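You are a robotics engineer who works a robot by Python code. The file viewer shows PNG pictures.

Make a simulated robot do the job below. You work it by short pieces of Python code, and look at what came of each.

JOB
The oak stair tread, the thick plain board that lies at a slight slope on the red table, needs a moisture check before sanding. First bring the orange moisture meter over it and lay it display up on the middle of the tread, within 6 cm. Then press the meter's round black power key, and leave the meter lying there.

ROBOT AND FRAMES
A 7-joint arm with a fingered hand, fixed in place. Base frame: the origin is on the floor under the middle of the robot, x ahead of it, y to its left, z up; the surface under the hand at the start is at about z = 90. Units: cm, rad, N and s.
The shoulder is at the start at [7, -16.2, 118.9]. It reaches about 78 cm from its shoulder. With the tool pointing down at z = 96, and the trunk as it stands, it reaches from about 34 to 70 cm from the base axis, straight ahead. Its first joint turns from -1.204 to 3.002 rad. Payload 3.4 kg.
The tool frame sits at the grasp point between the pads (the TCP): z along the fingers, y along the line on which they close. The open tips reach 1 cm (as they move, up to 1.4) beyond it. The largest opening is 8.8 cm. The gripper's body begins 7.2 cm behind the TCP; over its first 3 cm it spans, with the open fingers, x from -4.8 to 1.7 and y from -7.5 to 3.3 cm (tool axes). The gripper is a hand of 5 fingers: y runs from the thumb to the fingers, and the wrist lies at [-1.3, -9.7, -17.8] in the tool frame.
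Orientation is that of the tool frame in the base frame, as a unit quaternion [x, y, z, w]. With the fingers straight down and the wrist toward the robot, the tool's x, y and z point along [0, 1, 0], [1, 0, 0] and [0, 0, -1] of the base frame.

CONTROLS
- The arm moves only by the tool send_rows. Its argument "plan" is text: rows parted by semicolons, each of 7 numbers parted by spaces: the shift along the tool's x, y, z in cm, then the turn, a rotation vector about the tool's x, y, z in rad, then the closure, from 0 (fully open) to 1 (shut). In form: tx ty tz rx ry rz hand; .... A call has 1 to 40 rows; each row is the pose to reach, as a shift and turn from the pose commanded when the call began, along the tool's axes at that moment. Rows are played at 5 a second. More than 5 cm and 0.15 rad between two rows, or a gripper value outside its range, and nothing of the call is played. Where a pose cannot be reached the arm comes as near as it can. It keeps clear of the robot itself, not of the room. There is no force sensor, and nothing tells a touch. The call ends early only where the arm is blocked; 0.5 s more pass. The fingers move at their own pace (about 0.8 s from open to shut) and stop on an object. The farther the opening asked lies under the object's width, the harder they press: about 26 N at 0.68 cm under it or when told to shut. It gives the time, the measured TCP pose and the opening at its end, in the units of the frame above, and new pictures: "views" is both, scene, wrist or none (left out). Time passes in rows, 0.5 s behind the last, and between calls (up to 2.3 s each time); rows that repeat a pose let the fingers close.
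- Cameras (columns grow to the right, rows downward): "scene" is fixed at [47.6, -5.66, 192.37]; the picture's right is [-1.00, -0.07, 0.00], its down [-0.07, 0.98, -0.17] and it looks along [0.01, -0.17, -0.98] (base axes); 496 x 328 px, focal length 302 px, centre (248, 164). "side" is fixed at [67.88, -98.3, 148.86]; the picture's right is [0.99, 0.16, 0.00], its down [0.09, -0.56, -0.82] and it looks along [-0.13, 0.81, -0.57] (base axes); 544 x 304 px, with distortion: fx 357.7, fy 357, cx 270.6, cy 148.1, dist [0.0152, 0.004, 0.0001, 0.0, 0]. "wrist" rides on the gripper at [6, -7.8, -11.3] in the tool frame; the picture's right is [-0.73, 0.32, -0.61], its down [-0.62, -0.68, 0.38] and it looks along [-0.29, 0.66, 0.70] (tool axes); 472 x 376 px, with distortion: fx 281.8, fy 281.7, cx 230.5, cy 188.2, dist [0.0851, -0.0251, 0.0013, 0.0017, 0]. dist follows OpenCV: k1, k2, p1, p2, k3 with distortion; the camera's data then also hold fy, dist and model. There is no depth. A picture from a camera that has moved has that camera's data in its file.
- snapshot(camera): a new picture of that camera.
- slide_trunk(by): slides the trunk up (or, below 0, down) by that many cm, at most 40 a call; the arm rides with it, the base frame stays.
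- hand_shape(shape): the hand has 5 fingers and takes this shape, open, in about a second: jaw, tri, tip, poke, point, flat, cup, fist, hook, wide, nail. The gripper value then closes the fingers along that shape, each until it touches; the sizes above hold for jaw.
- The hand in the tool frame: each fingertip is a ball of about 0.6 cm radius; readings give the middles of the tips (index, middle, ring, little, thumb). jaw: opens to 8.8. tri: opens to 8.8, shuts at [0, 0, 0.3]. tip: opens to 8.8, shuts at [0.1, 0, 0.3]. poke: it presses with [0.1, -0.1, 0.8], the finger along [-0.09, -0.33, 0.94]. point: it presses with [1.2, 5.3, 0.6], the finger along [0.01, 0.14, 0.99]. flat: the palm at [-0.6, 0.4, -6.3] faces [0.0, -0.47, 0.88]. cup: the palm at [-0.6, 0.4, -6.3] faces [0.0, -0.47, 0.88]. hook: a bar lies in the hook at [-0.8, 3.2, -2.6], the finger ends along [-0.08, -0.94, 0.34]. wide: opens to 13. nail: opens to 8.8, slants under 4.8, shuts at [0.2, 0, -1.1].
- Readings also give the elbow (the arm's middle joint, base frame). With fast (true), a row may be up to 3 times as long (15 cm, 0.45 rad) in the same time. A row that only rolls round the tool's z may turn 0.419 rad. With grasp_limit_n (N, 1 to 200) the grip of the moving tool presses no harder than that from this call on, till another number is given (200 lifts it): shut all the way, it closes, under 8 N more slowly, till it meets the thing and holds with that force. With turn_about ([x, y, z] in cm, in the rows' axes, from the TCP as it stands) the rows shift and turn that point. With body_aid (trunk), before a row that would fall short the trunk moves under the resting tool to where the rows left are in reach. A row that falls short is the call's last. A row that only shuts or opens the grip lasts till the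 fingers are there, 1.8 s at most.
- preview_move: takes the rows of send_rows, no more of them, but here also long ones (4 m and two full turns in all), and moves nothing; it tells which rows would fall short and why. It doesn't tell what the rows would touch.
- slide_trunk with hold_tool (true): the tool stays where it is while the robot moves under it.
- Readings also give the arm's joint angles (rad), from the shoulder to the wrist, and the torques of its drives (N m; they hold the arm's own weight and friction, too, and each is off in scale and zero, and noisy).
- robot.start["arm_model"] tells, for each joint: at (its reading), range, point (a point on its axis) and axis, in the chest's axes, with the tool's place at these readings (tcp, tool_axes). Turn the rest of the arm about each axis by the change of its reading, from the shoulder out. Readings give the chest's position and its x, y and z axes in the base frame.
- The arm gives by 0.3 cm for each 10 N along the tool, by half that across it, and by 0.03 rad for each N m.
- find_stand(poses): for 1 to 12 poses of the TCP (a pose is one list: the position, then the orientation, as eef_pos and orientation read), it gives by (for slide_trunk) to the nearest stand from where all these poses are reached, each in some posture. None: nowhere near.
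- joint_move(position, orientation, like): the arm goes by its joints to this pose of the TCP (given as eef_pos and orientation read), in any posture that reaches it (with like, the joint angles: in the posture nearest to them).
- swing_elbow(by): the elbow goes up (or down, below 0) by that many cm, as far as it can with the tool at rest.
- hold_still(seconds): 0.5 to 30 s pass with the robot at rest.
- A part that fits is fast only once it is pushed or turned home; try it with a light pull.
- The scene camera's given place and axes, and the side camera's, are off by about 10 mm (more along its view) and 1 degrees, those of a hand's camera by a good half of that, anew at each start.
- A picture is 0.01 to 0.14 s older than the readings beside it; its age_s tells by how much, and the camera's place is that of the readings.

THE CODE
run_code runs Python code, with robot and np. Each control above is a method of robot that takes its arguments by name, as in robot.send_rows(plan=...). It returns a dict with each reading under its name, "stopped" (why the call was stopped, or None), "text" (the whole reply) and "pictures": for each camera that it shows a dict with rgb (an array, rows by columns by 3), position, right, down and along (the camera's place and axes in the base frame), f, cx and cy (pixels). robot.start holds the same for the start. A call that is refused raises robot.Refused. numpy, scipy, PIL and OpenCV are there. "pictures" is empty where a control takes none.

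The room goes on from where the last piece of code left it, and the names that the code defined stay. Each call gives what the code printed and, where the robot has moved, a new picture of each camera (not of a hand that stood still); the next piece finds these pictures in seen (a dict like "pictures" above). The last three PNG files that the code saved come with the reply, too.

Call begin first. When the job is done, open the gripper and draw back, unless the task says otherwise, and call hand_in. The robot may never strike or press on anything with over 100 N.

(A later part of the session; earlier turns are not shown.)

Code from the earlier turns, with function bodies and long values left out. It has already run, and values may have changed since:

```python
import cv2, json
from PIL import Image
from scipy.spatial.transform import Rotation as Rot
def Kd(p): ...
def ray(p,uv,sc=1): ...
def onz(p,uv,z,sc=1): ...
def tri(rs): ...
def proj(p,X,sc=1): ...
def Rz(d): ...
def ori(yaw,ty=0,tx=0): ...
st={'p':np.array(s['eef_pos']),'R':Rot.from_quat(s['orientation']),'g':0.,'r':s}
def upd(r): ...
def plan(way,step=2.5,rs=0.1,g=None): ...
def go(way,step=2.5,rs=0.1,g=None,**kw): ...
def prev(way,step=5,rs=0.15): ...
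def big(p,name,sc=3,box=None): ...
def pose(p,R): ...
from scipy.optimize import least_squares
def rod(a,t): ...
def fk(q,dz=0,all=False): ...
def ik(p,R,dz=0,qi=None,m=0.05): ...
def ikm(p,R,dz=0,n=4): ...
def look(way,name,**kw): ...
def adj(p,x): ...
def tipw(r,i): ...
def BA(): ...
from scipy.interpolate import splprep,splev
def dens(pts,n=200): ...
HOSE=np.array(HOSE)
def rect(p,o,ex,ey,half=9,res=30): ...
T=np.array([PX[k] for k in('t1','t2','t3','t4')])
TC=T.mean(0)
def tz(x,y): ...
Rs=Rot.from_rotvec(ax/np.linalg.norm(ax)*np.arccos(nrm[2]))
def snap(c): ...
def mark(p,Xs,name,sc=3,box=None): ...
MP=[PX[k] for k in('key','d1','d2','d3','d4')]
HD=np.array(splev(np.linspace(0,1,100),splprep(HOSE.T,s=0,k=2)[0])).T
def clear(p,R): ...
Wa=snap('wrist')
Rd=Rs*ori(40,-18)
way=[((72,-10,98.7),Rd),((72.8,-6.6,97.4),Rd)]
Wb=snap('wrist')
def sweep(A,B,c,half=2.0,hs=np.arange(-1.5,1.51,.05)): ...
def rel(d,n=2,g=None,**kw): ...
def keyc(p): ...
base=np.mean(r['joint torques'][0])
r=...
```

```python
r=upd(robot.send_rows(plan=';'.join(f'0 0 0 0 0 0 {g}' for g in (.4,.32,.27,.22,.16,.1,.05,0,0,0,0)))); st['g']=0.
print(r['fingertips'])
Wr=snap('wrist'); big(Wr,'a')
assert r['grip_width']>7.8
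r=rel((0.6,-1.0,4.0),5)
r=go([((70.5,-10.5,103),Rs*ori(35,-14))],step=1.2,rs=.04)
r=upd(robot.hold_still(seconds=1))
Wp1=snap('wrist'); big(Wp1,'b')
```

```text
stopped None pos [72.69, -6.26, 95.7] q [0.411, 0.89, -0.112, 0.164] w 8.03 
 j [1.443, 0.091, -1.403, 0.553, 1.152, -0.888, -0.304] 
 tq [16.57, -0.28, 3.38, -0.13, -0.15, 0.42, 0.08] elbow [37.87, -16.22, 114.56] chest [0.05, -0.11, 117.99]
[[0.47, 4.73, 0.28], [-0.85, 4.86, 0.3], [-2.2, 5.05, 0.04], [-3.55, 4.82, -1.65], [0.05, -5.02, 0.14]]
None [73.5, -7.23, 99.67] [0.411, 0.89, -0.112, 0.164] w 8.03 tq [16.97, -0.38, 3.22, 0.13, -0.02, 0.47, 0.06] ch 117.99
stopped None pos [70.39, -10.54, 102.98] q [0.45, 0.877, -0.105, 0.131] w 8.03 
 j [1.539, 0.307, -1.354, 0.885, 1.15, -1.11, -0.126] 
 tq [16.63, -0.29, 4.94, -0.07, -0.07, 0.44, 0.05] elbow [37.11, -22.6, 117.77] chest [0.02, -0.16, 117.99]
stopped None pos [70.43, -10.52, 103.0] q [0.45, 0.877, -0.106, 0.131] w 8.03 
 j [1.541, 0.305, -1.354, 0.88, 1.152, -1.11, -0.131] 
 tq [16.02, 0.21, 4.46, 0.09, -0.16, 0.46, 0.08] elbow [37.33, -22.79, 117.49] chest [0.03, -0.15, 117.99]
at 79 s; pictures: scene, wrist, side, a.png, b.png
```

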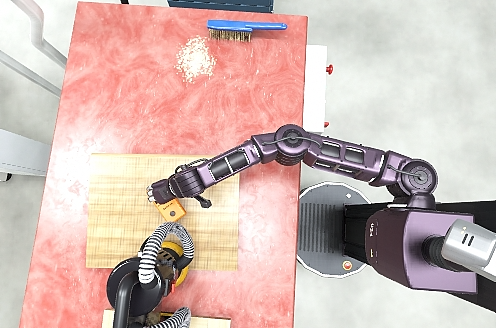

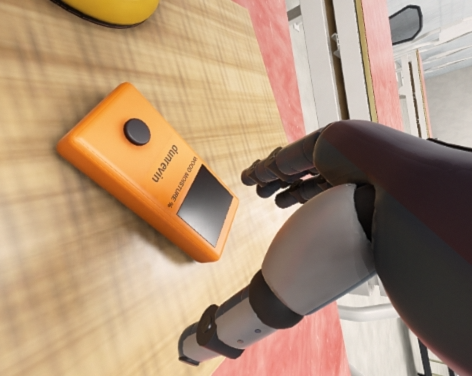

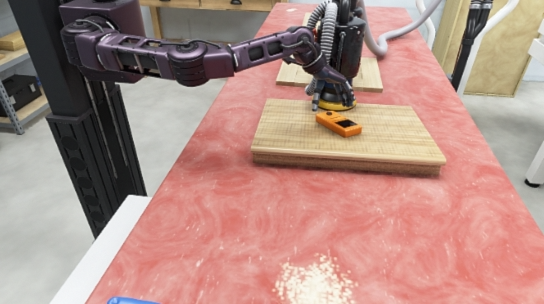

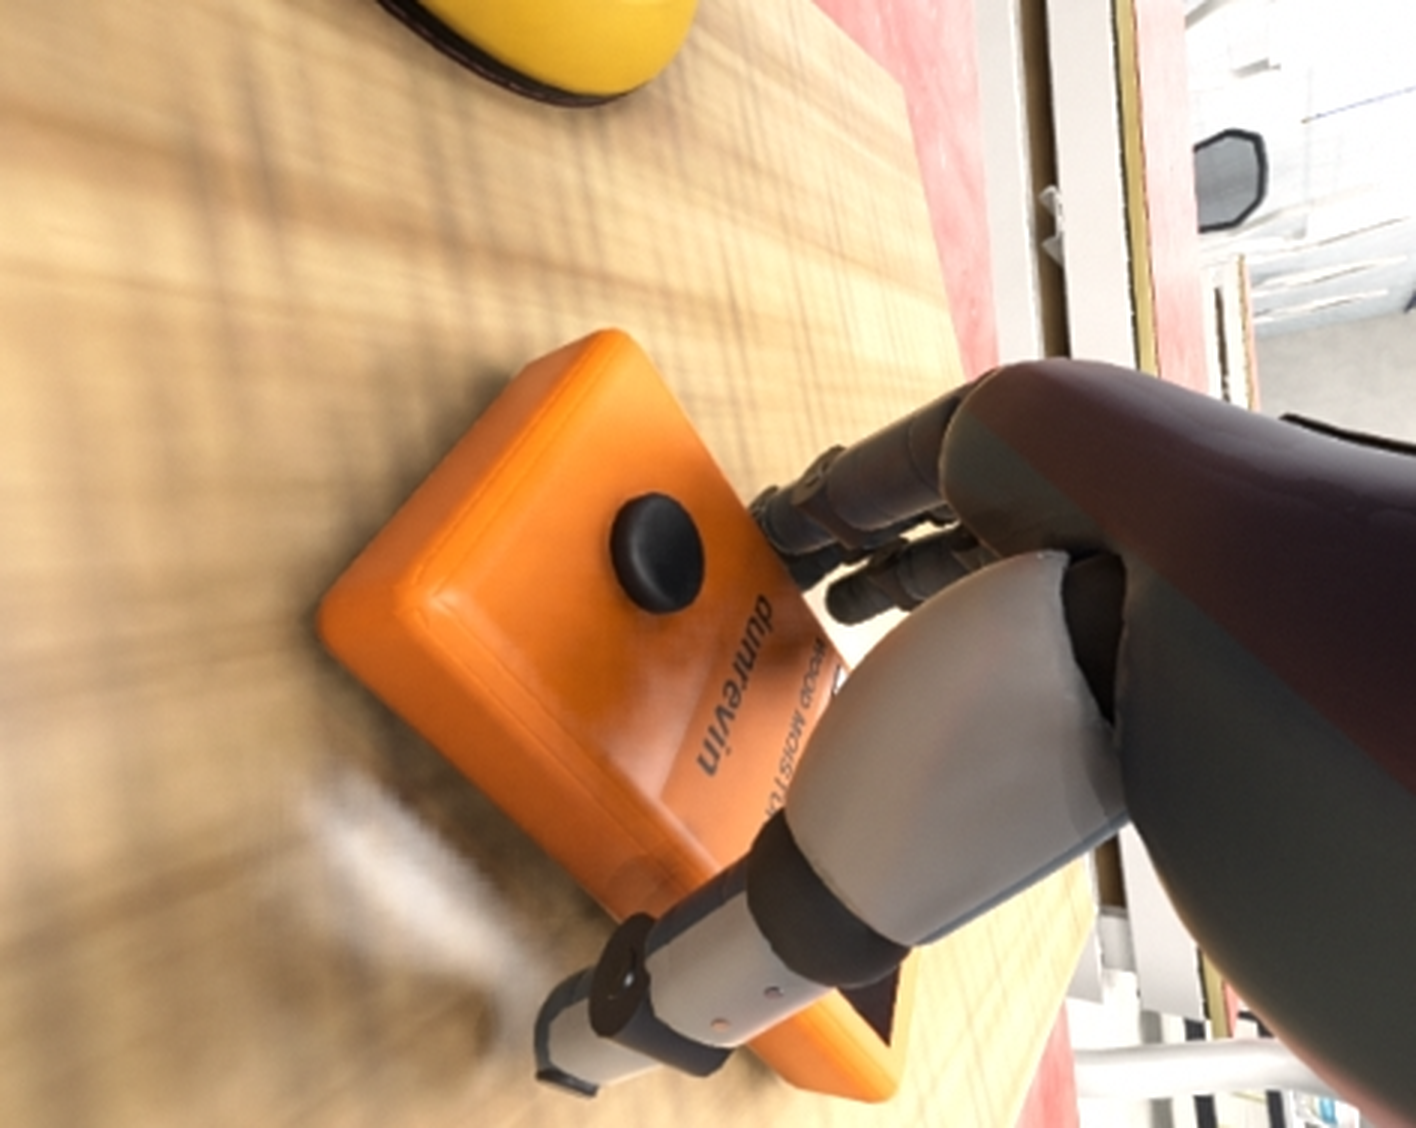

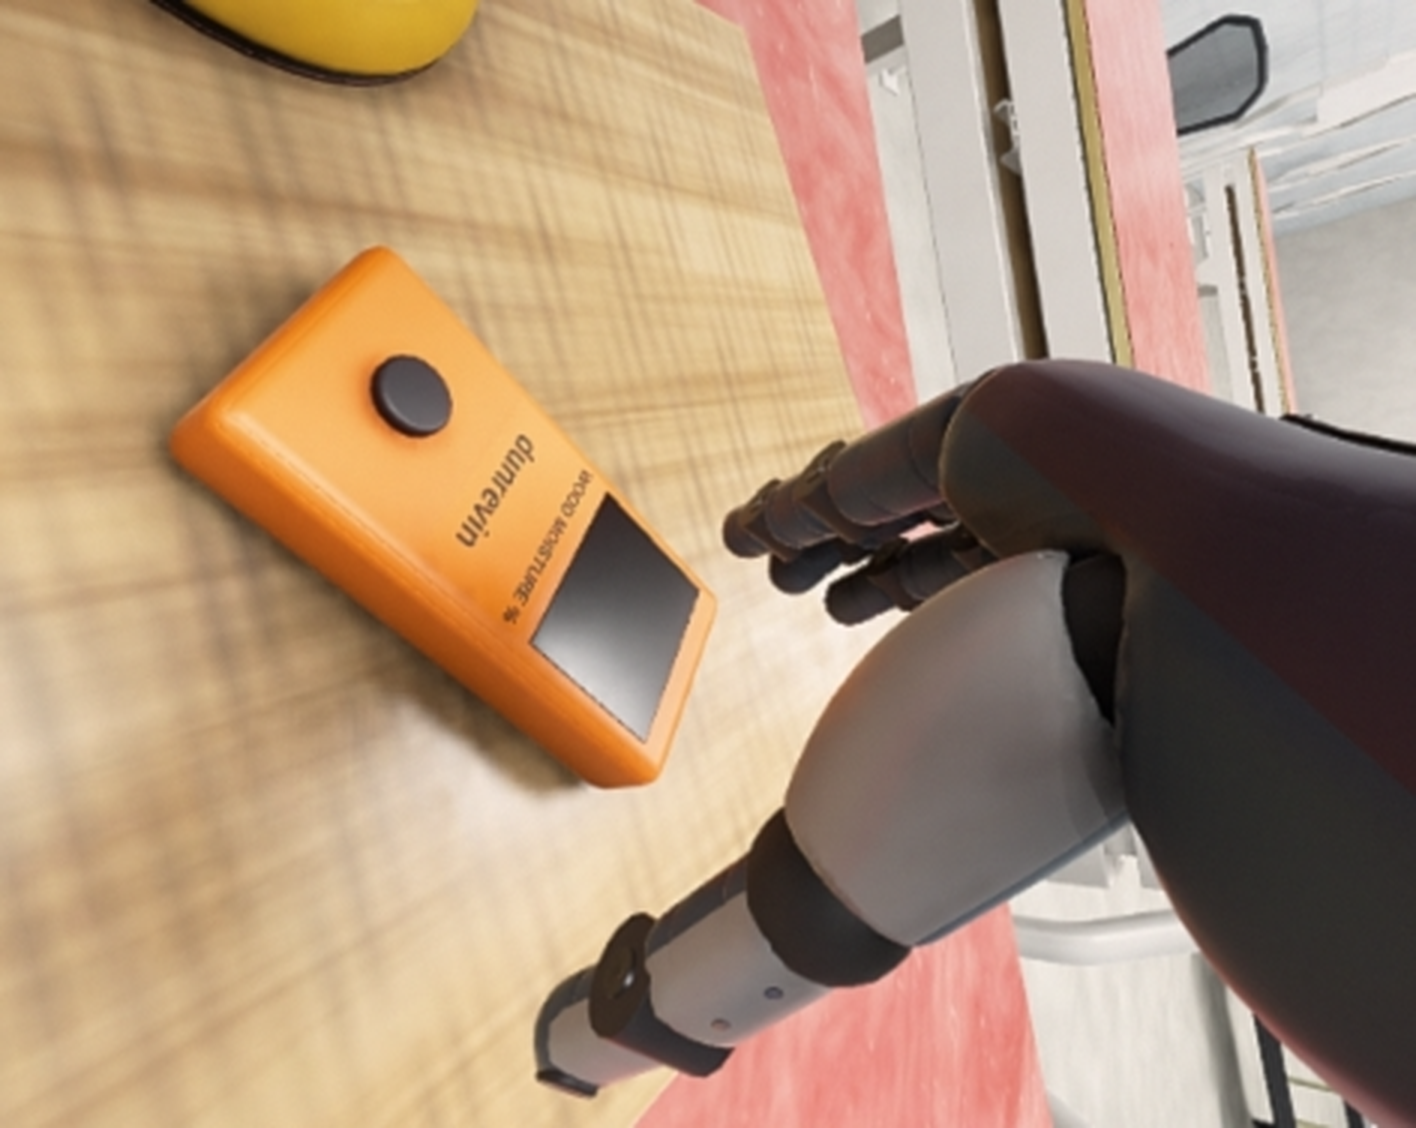

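```python
K1,e=tri([ray(Wr,(666,552),3),ray(Wp1,(416,393),3)]); print('key tri',K1,e)
MPa=np.array(MP)-np.array([44.32,-52.88,91.4])
def fitm(views,x0):
    def f(x):
        X=Rot.from_rotvec(x[3:]).apply(MPa)+x[:3]; return np.concatenate([(proj(p,X[i],3)[0]-u) for p,d in views for i,u in d.items()])
    r=least_squares(f,x0); X=Rot.from_rotvec(r.x[3:]).apply(MPa)+r.x[:3]; return r.x,X,np.abs(r.fun).max()
xm,Xm,e=fitm([(Wp1,{0:(416,393),1:(646,742),2:(529,642),3:(608,492),4:(700,591)}),(Wr,{0:(666,552),1:(889,1045)})],np.r_[73,-6.5,95.5,(Rs*Rz(-17)).as_rotvec()])
print(xm,Xm,e,'normal',Rot.from_rotvec(xm[3:]).apply([0,0,1]),'off middle',np.linalg.norm(xm[:2]-TC[:2]))
r=go([((66,-14,104),Rs*ori(42,-8))],step=1.5,rs=.04)
r=upd(robot.hand_shape(shape='point')); print(r['fingertips'])
r=upd(robot.hold_still(seconds=1)); print(r['fingertips'])
Wp2=snap('wrist'); mark(Wp2,list(Xm)+[tipw(r,0)],'a'); mark(snap('side'),list(Xm)+[tipw(r,i) for i in range(5)],'b',7,(240,20,400,160))
```

```text
key tri [70.32 -3.17 97.22] [0.01 0.01]
[72.98 -6.41 95.77 -0.11 -0.   -0.29] [[ 70.37  -3.13  97.16]
 [ 74.75 -12.2   97.65]
 [ 71.95  -8.99  97.38]
 [ 75.81  -5.67  97.02]
 [ 78.51  -8.85  97.38]] 5.257929918470722 normal [0.01 0.11 0.99] off middle 3.3423200521893603
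stopped None pos [65.9, -14.01, 104.11] q [0.402, 0.909, -0.075, 0.084] w 8.04 
 j [1.508, 0.529, -1.265, 1.148, 1.304, -1.196, -0.209] 
 tq [15.32, -0.02, 5.45, -0.26, -0.04, 0.41, 0.09] elbow [34.85, -29.15, 117.27] chest [0.03, -0.15, 117.99]
stopped None pos [65.9, -14.05, 104.12] q [0.402, 0.909, -0.075, 0.084] w 0.0 
 j [1.51, 0.529, -1.265, 1.147, 1.304, -1.196, -0.209] 
 tq [15.21, 0.37, 5.41, -0.07, -0.06, 0.45, 0.07] elbow [34.85, -29.15, 117.27] chest [0.15, -0.21, 118.08]
[[1.22, 5.29, 0.08], [-0.76, -0.65, -4.61], [-2.08, -0.89, -4.78], [-3.1, -0.91, -5.08], [1.58, 2.93, -2.27]]
stopped None pos [65.9, -14.04, 104.11] q [0.402, 0.909, -0.075, 0.084] w 0.0 
 j [1.51, 0.529, -1.265, 1.147, 1.304, -1.196, -0.209] 
 tq [15.09, 0.19, 5.42, 0.15, -0.03, 0.48, 0.08] elbow [34.85, -29.15, 117.27] chest [0.15, -0.21, 118.08]
[[1.09, 4.93, 0.21], [-0.78, -0.61, -4.83], [-2.1, -0.8, -5.19], [-3.09, -0.81, -5.53], [1.5, 2.68, -2.18]]
at 86 s; pictures: scene, wrist, side, a.png, b.png
```

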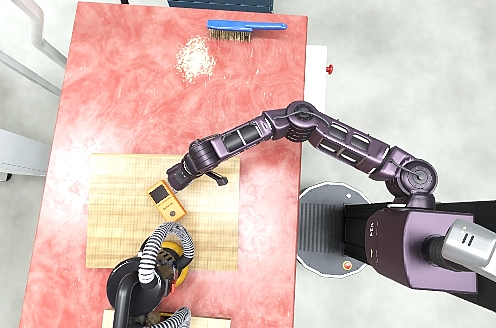

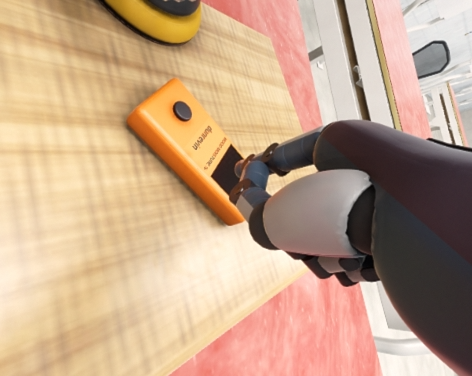

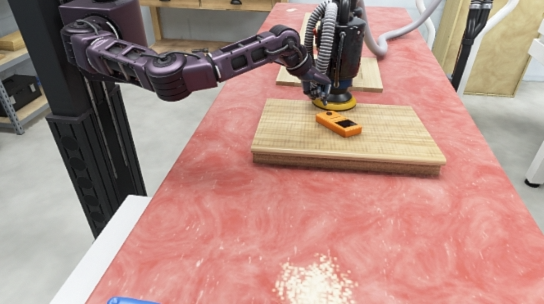

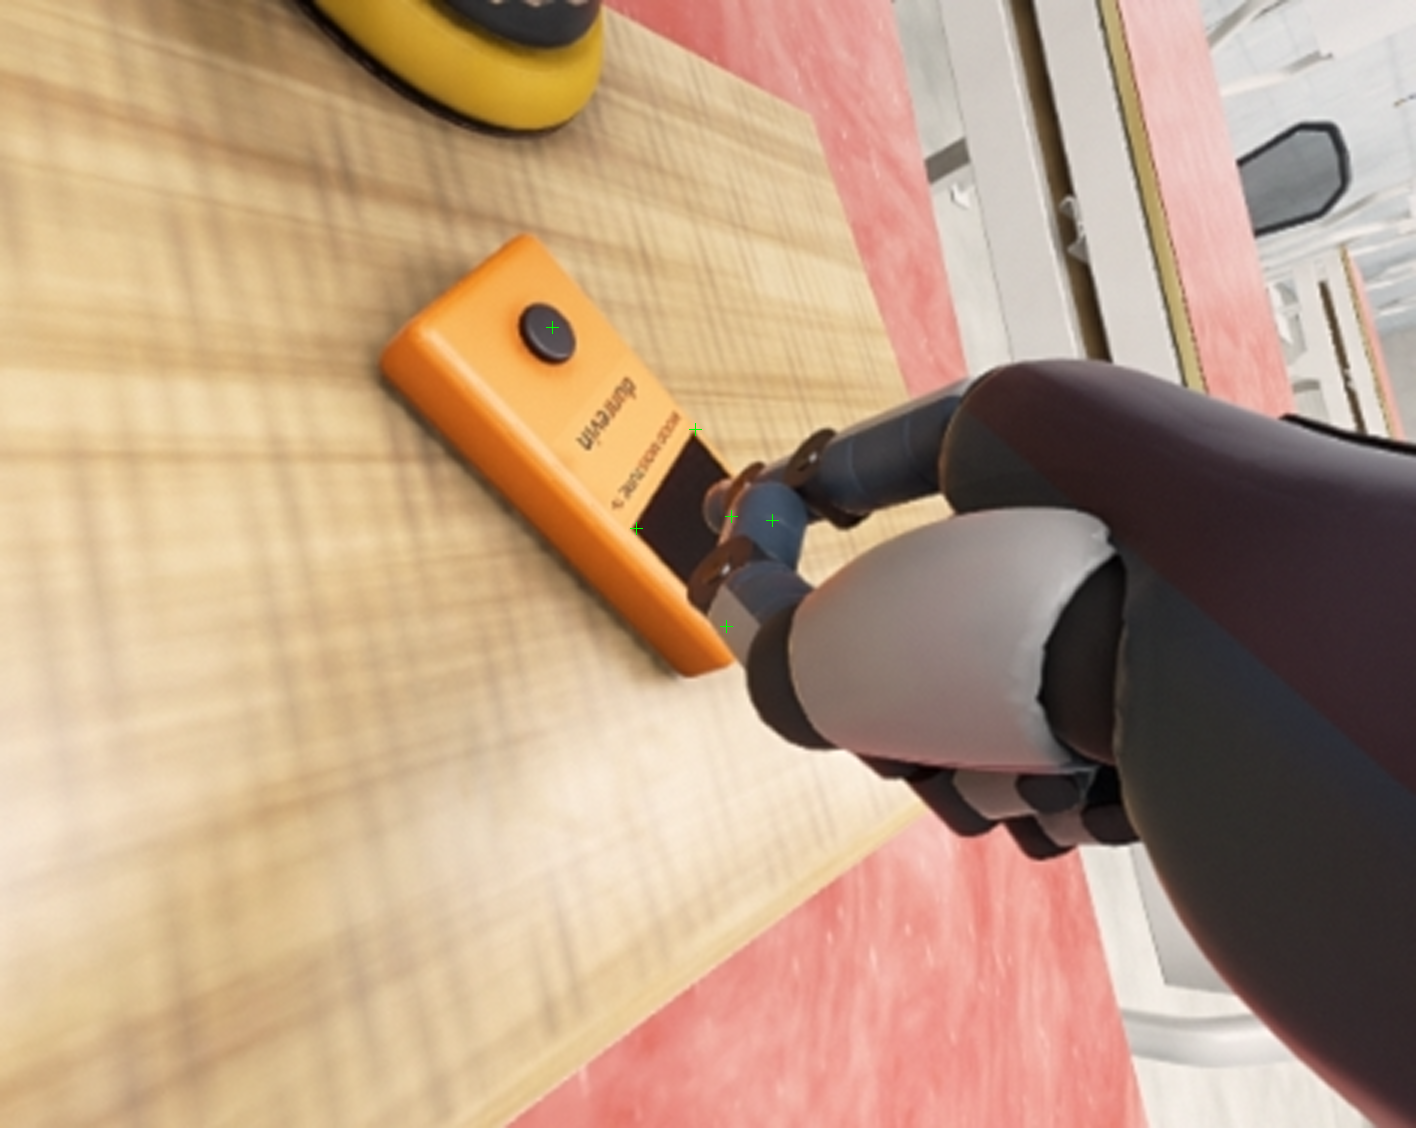

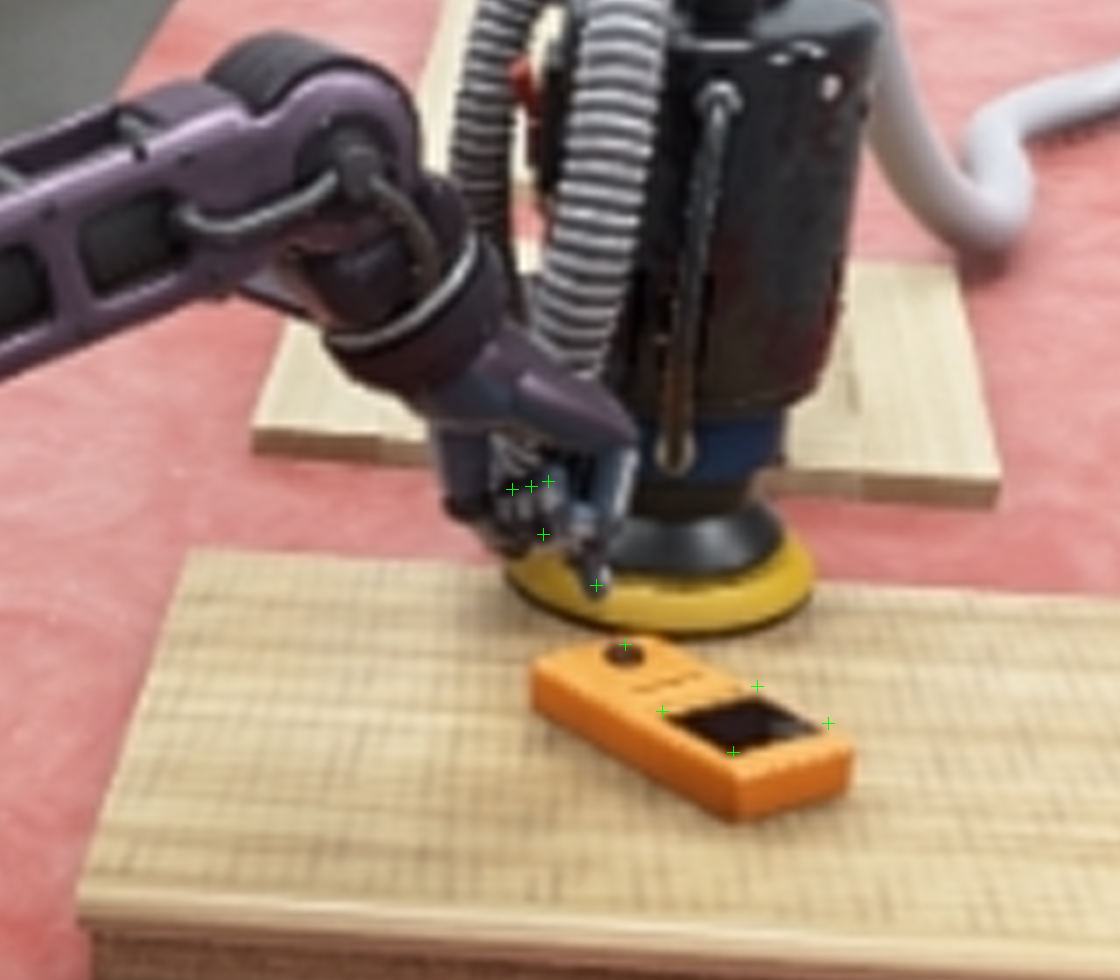

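```python
K1,e=tri([ray(Wr,(666,552),3),ray(Wp1,(416,393),3),ray(Wp2,(550,331),3)]); print(K1,e)
tip=np.array(r['fingertips'][0]); n_=np.array([0.005,0.11,0.994])
Rp=Rot.from_euler('x',-2,degrees=True)*ori(42,-4)
print('finger dir',Rp.apply([.01,.14,.99]))
def tcp_for(h): return K1+n_*(0.6+h)-Rp.apply(tip)
for h in (3,2,0,-.7): print(h,tcp_for(h),clear(tcp_for(h),Rp))
way=[(tcp_for(2.2)+[-0.3,-2,1],Rp),(tcp_for(2.2),Rp)]
prev(way+[(tcp_for(-1),Rp)])
r=go(way,step=1.0,rs=.04)
r=upd(robot.hold_still(seconds=1)); print(r['fingertips'],tipw(r,0),tipw(r,0)-K1)
Wp3=snap('wrist'); mark(Wp3,[K1,tipw(r,0),tipw(r,0)-n_*((tipw(r,0)-K1)@n_)],'a'); mark(snap('side'),[K1,tipw(r,0)],'b',10,(280,60,380,150))
```

```text
[70.4  -3.17 97.1 ] [0.05 0.04 0.08]
finger dir [ 0.14  0.02 -0.99]
3 [ 67.47  -6.86 101.11] [0.8 7.7 9.4]
2 [ 67.47  -6.97 100.11] [0.98 7.65 9.21]
0 [67.46 -7.19 98.12] [1.39 7.67 8.91]
-0.7 [67.45 -7.27 97.43] [1.55 7.72 8.82]
every row is in reach
fingertips at the last pose, as now bent (base frame): [[70.6, -3.1, 96.5], [67.5, -7.7, 101.8], [68.2, -8.8, 102.3], [68.9, -9.5, 102.8], [68.5, -4.1, 98.9]]
stopped None pos [67.75, -6.81, 100.25] q [0.408, 0.911, -0.032, 0.039] w 0.0 
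 j [1.456, 0.347, -1.297, 0.942, 1.36, -1.065, -0.197] 
 tq [15.49, 0.75, 4.99, 0.58, -0.02, 0.53, 0.12] elbow [36.91, -24.02, 115.79] chest [0.11, -0.16, 118.47]
stopped None pos [67.74, -6.81, 100.26] q [0.408, 0.911, -0.031, 0.039] w 0.0 
 j [1.456, 0.347, -1.297, 0.944, 1.36, -1.066, -0.197] 
 tq [15.87, 0.13, 4.93, 0.27, 0.05, 0.48, 0.1] elbow [36.91, -24.02, 115.79] chest [0.1, -0.16, 118.47]
[[1.09, 4.93, 0.21], [-0.78, -0.61, -4.83], [-2.1, -0.8, -5.19], [-3.09, -0.81, -5.53], [1.5, 2.68, -2.18]] [70.71 -2.74 99.82] [0.31 0.43 2.72]
at 89 s; pictures: scene, wrist, side, a.png, b.png
```

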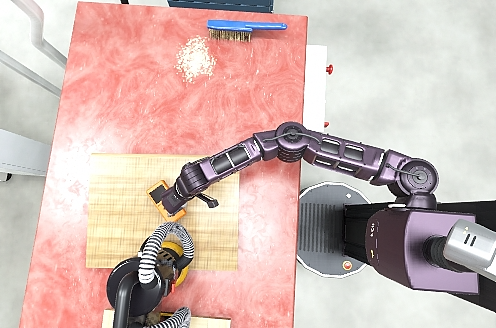

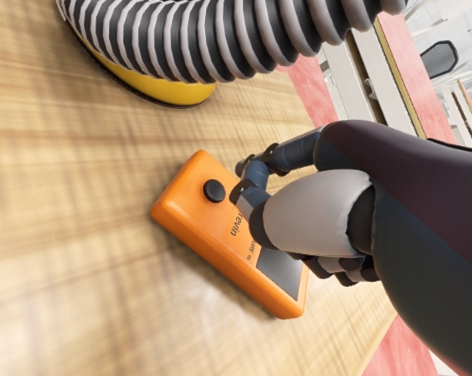

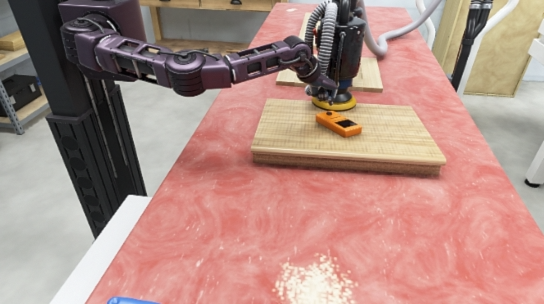

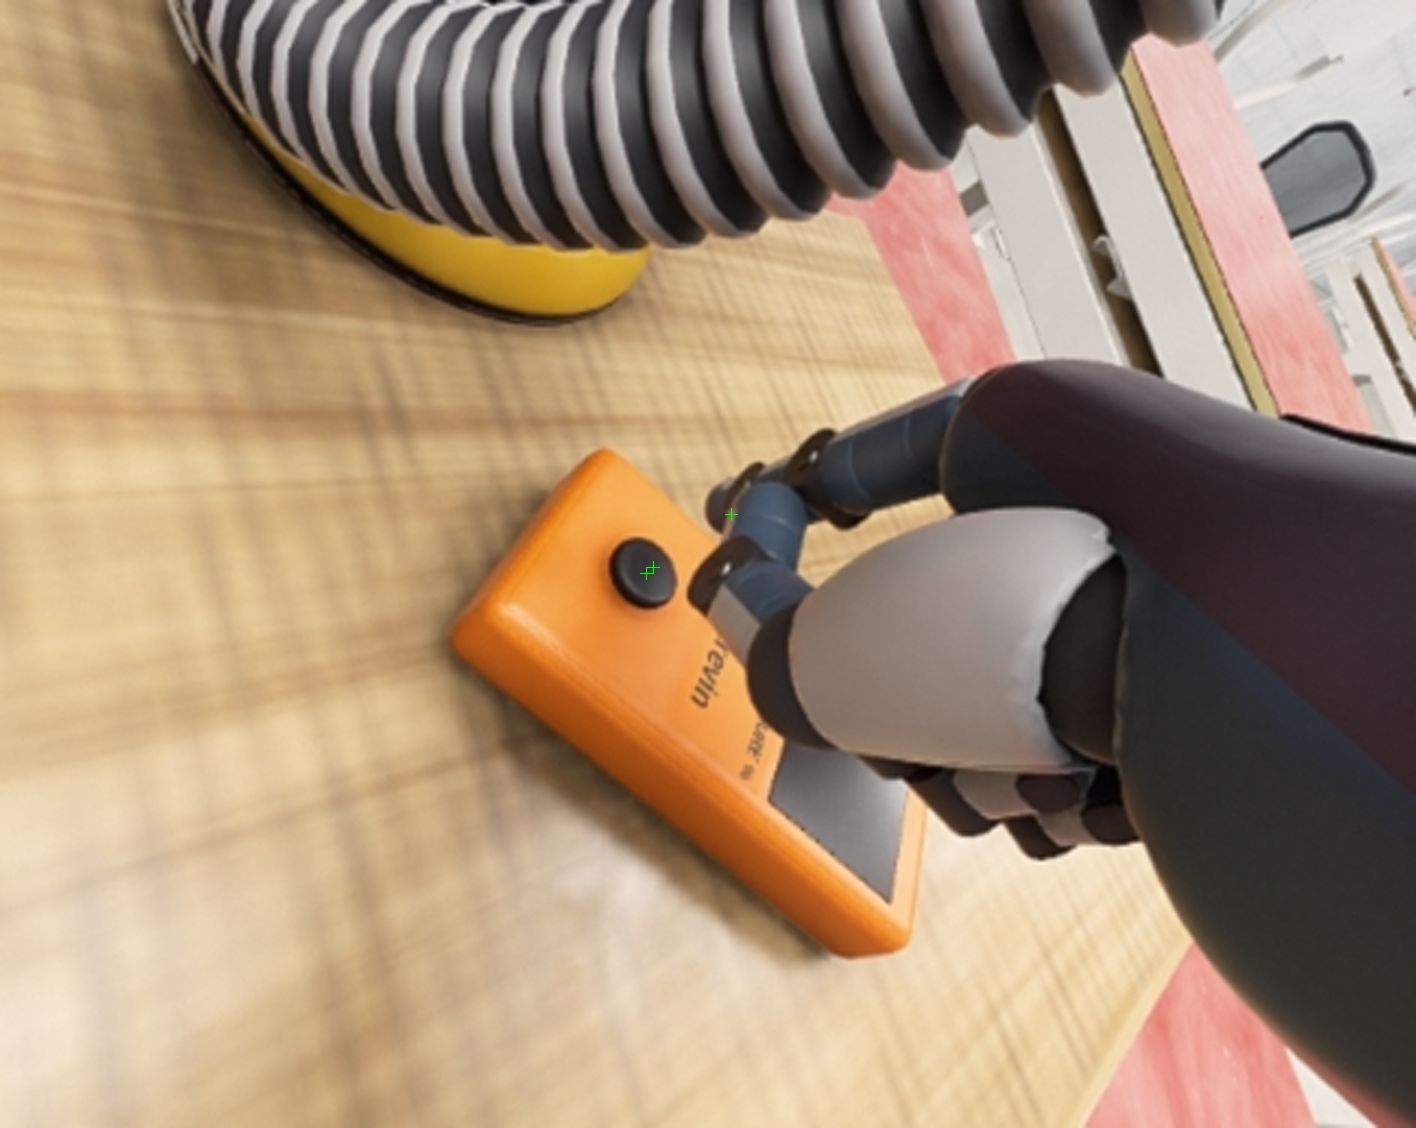

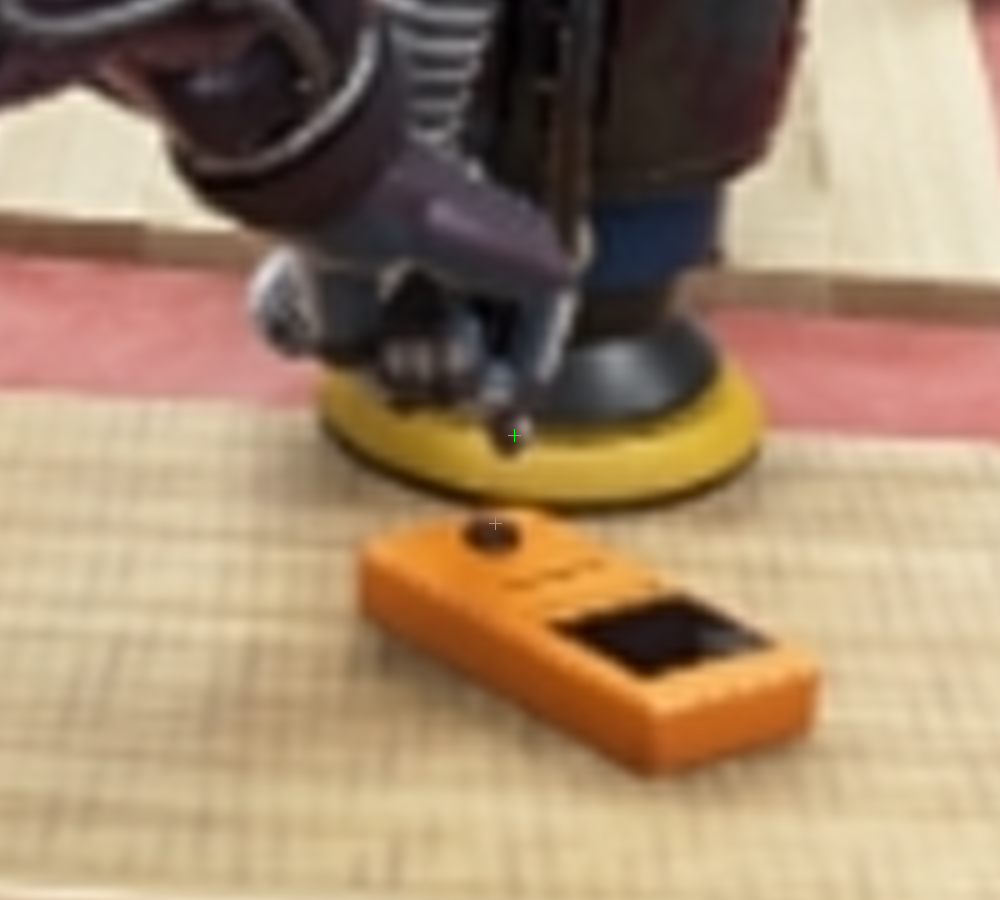

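```python
d=K1+n_*(0.6+0.5)-tipw(r,0); r=rel(d,4)
r=upd(robot.hold_still(seconds=0.5)); print(r['fingertips'][0],tipw(r,0)-K1)
Wp4=snap('wrist'); mark(Wp4,[K1,tipw(r,0)],'a',6,(150,110,330,330)); mark(snap('side'),[K1,tipw(r,0)],'b',10,(280,60,380,150))
```

```text
None [67.4, -7.06, 98.53] [0.408, 0.911, -0.031, 0.039] w 0.0 tq [15.37, -0.07, 4.82, 0.2, 0.01, 0.54, 0.09] ch 118.47
stopped None pos [67.4, -7.05, 98.52] q [0.408, 0.911, -0.032, 0.039] w 0.0 
 j [1.421, 0.365, -1.3, 0.972, 1.342, -1.04, -0.187] 
 tq [16.0, 0.32, 5.08, 0.2, 0.03, 0.48, 0.09] elbow [36.56, -24.63, 114.56] chest [0.1, -0.16, 118.47]
[1.09, 4.93, 0.21] [-0.03  0.19  0.97]
at 91 s; pictures: scene, wrist, side, a.png, b.png
```

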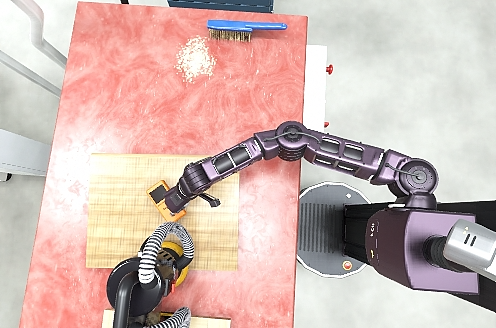

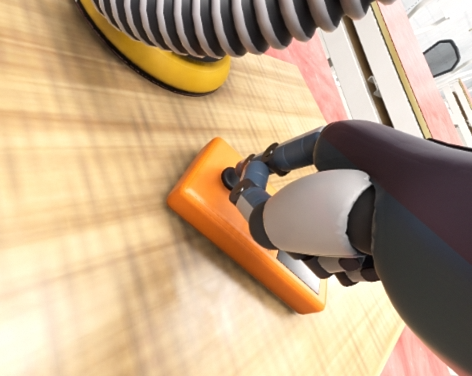

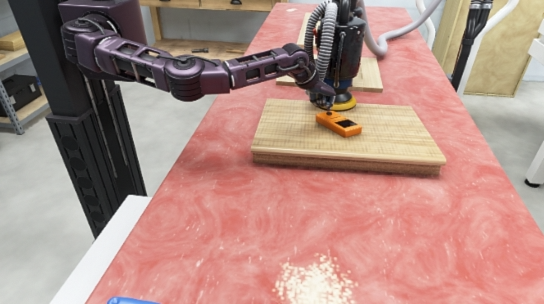

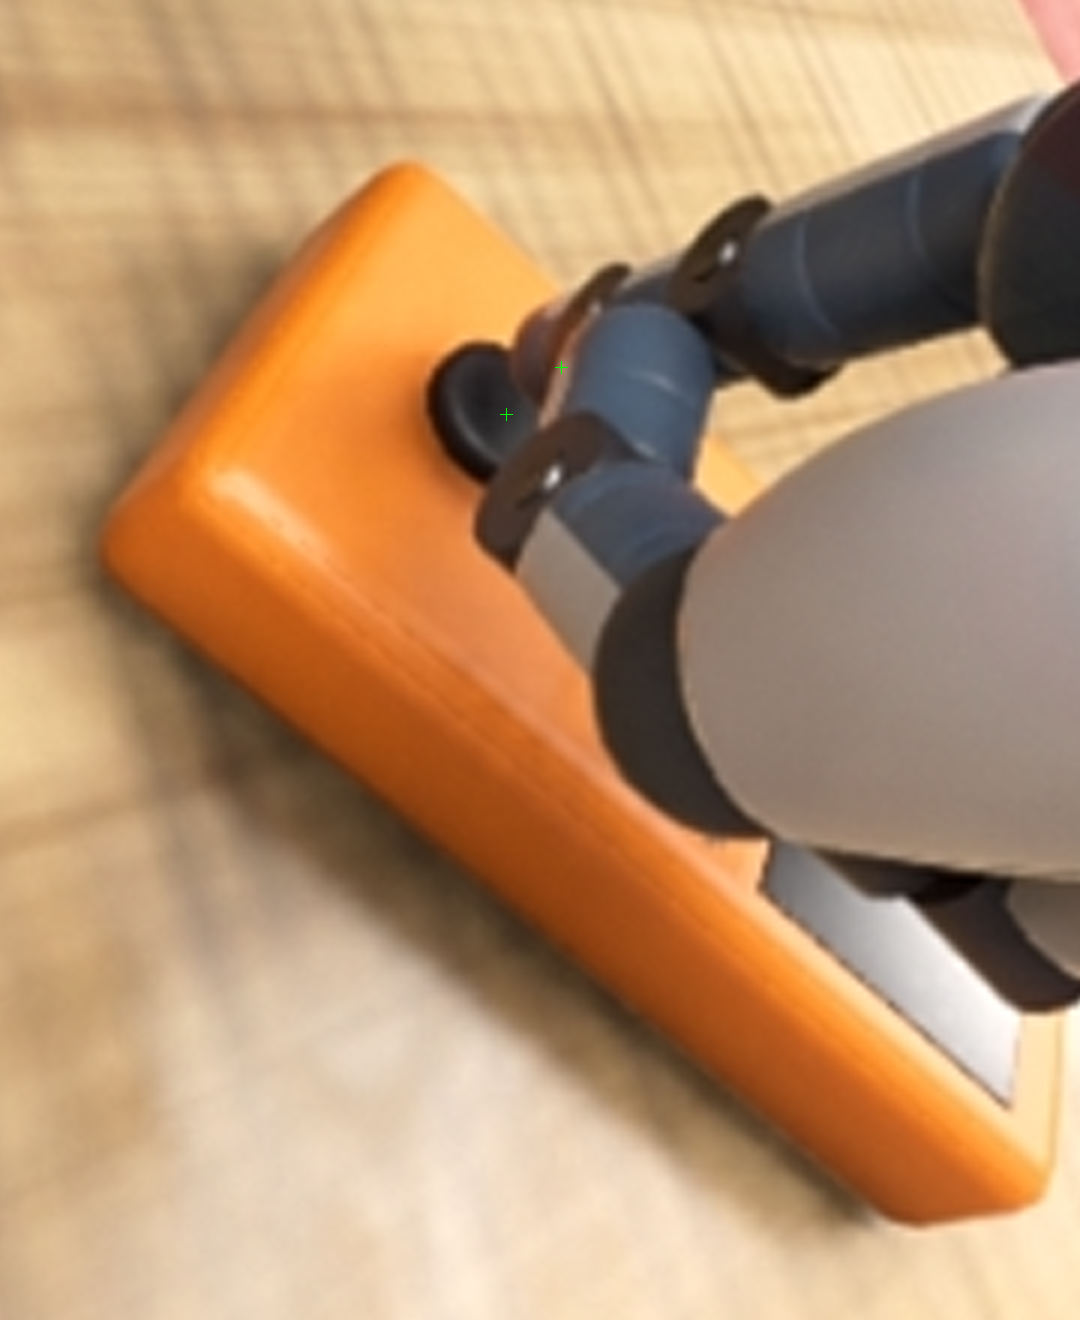

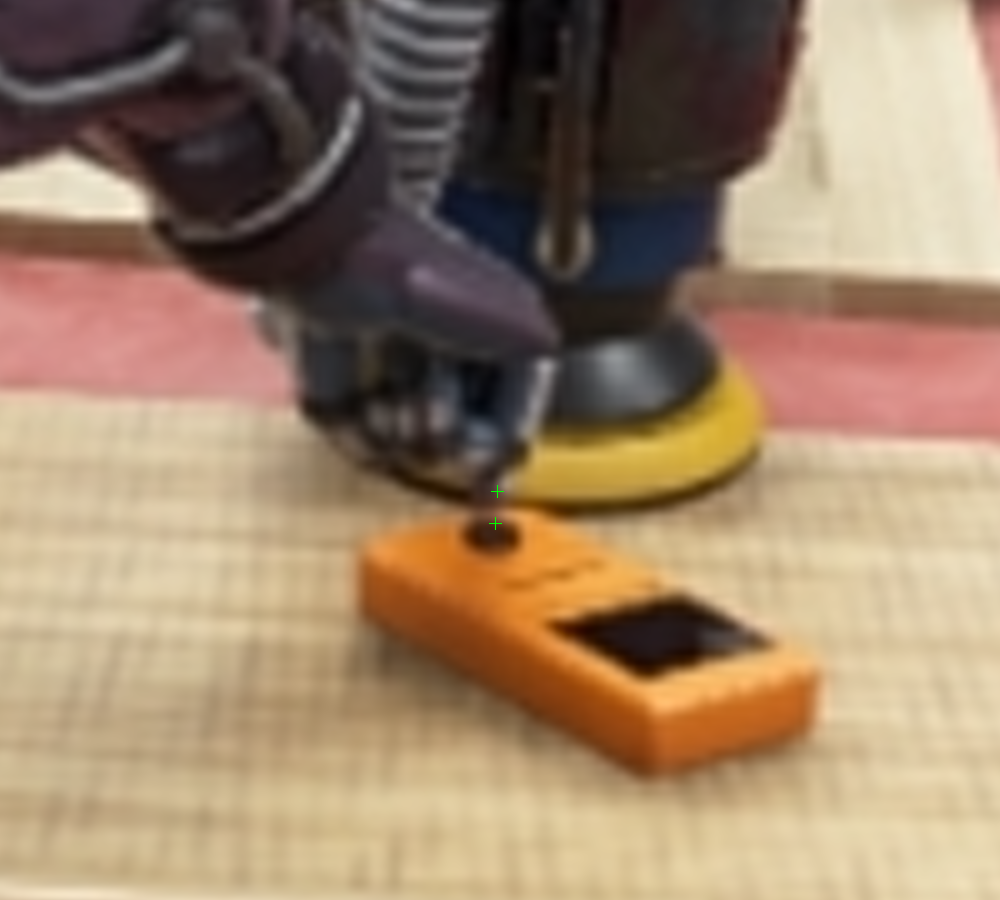

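```python
def disp():
    p=snap('side'); return p['rgb'][122:126,343:351].reshape(-1,3).mean(0),p
d0,p=disp(); print(d0); base=15.7; ims=[p['rgb'][95:145,305:370]]
for k,dd in enumerate((.45,.25,.2,.2,.2,.2)):
    r=rel(-n_*dd+(np.array([0,-.08,0]) if k==0 else 0),1)
    d1,p=disp(); ims.append(p['rgb'][95:145,305:370]); print('   tip',r['fingertips'][0],tipw(r,0)-K1,'disp',d1)
    if np.abs(d1-d0).max()>25 or r['joint torques'][0]<base-6: break
Image.fromarray(cv2.resize(np.hstack(ims),None,fx=4,fy=4,interpolation=cv2.INTER_CUBIC)).save('b.png')
big(snap('wrist'),'a',5,(150,110,350,330))
```

```text
[39.66 25.53 22.53]
None [67.38, -7.3, 98.09] [0.408, 0.911, -0.031, 0.039] w 0.0 tq [15.45, 0.84, 4.82, 0.48, 0.02, 0.5, 0.09] ch 118.47
   tip [1.09, 4.93, 0.21] [-0.05 -0.06  0.55] disp [40.03 25.41 22.28]
None [67.37, -7.37, 97.77] [0.408, 0.911, -0.031, 0.039] w 8.08 tq [15.34, 0.67, 4.94, 0.56, 0.02, 0.42, 0.04] ch 118.47
   tip [1.22, 5.27, 0.04] [0.1  0.21 0.38] disp [40.06 25.22 22.72]
None [67.43, -7.25, 97.65] [0.408, 0.911, -0.031, 0.039] w 0.0 tq [15.08, 0.3, 4.77, 0.17, 0.0, 0.49, 0.04] ch 118.47
   tip [1.23, 5.35, 0.03] [0.21 0.39 0.27] disp [40.22 25.41 22.56]
None [67.4, -7.39, 97.43] [0.407, 0.912, -0.029, 0.04] w 0.0 tq [14.72, 1.32, 4.88, 0.1, -0.07, 0.31, 0.01] ch 118.47
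   tip [1.23, 5.35, 0.03] [0.17 0.26 0.07] disp [40.47 25.88 22.81]
None [67.35, -7.38, 97.36] [0.407, 0.912, -0.029, 0.04] w 0.0 tq [14.17, 0.97, 4.27, 0.26, -0.13, 0.26, 0.05] ch 118.47
   tip [1.23, 5.35, 0.03] [0.12 0.27 0.  ] disp [144.34  67.91  55.94]
at 95 s; pictures: scene, wrist, side, b.png, a.png
```

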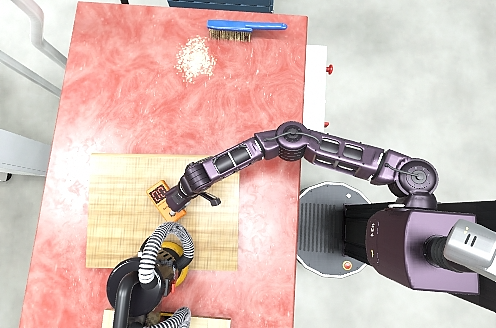

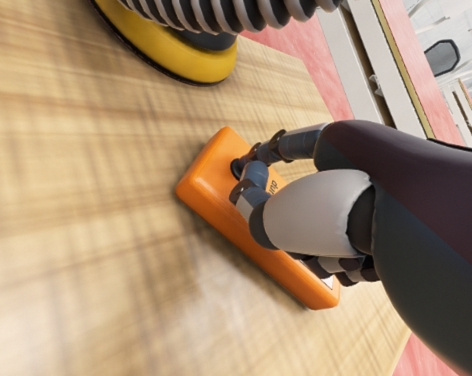

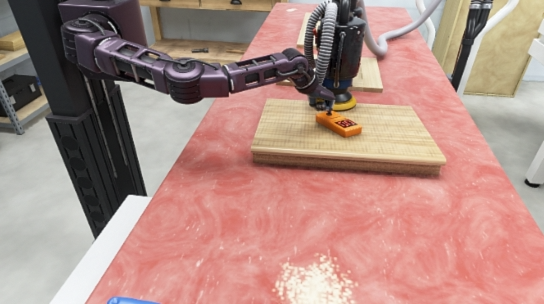

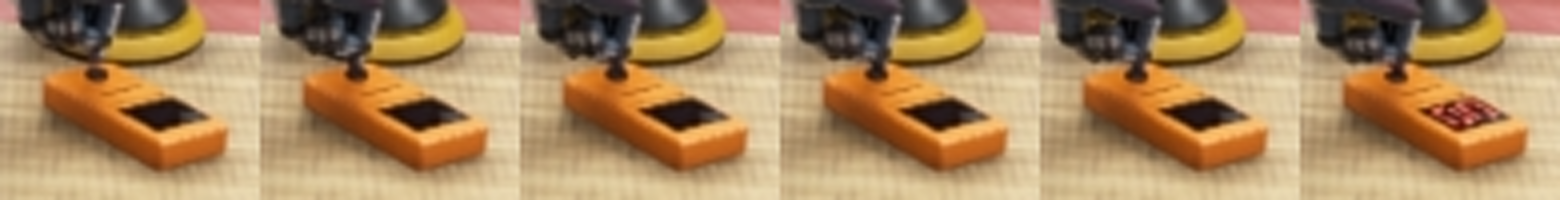

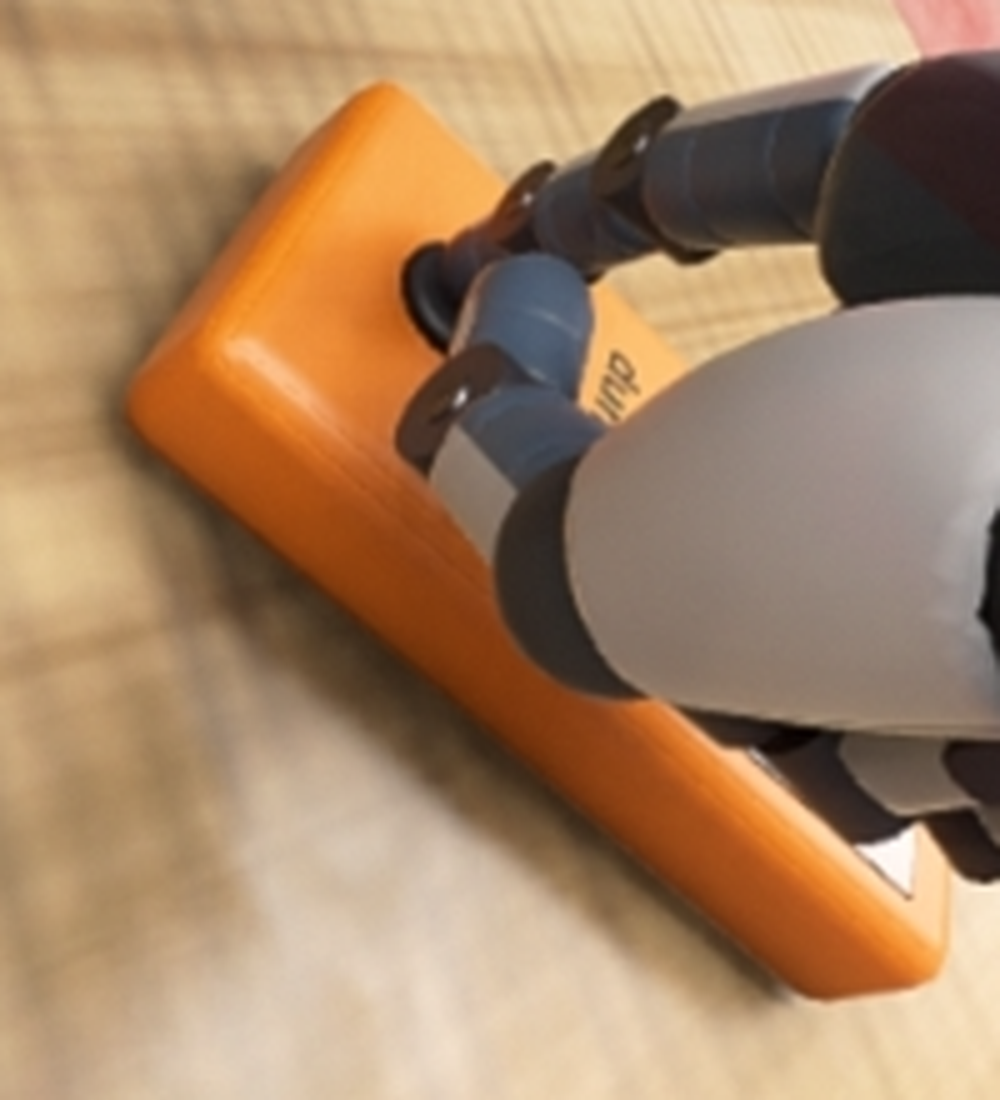

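```python
r=rel((0,0.1,2.8),3); print(disp()[0])
r=go([((66,-14,104),Rs*ori(42,-8))],step=1.5,rs=.04)
r=upd(robot.hand_shape(shape='jaw'))
r=upd(robot.hold_still(seconds=1)); Wf=snap('wrist'); mark(Wf,list(Xm),'a')
way=[((55,-27,113),ori(35,-10))]
prev(way)
r=go(way,step=2.0,rs=.05)
r=upd(robot.hold_still(seconds=5))
Sf=snap('scene'); Df=snap('side')
mark(Sf,[TC,*T,xm[:3]],'b',6,(70,135,260,285)); big(Df,'c',6,(240,60,460,190))
```

```text
None [67.42, -7.42, 100.03] [0.408, 0.911, -0.031, 0.041] w 8.05 tq [16.33, 0.81, 5.0, 0.06, 0.11, 0.41, 0.06] ch 118.47
[140.5   65.88  54.56]
stopped None pos [65.87, -14.0, 104.17] q [0.402, 0.908, -0.077, 0.083] w 8.05 
 j [1.506, 0.534, -1.281, 1.152, 1.307, -1.185, -0.204] 
 tq [15.49, -0.12, 5.37, -0.17, -0.06, 0.37, 0.07] elbow [35.08, -29.57, 117.61] chest [0.08, -0.2, 118.47]
stopped None pos [65.87, -13.98, 104.13] q [0.402, 0.909, -0.077, 0.082] w 8.05 
 j [1.506, 0.532, -1.283, 1.15, 1.307, -1.185, -0.206] 
 tq [15.16, -0.02, 5.33, 0.0, -0.05, 0.52, 0.09] elbow [35.08, -29.57, 117.61] chest [0.09, -0.19, 118.47]
stopped None pos [65.87, -13.98, 104.14] q [0.402, 0.909, -0.077, 0.082] w 8.33 
 j [1.506, 0.532, -1.283, 1.152, 1.307, -1.185, -0.204] 
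 tq [14.9, 0.45, 5.37, 0.19, -0.06, 0.47, 0.09] elbow [35.08, -29.57, 117.61] chest [0.09, -0.19, 118.47]
every row is in reach
fingertips at the last pose, as now bent (base frame): [[58.9, -23.7, 112.5], [59.7, -24.8, 112.7], [60.5, -25.9, 113.1], [60.9, -26.8, 115.0], [51.0, -29.8, 112.7]]
stopped None pos [55.1, -26.99, 112.89] q [0.459, 0.884, -0.041, 0.075] w 8.33 
 j [1.56, 1.037, -1.119, 1.625, 1.463, -1.363, -0.098] 
 tq [11.33, -0.21, 5.56, -0.77, -0.07, 0.48, 0.04] elbow [24.9, -41.53, 119.45] chest [0.14, -0.16, 118.47]
stopped None pos [55.08, -26.97, 112.83] q [0.459, 0.884, -0.041, 0.075] w 8.33 
 j [1.559, 1.038, -1.119, 1.627, 1.461, -1.361, -0.098] 
 tq [10.9, 0.23, 5.72, -0.7, -0.08, 0.53, 0.05] elbow [24.9, -41.53, 119.45] chest [0.12, -0.18, 118.47]
at 107 s; pictures: scene, wrist, side, a.png, b.png, c.png
```

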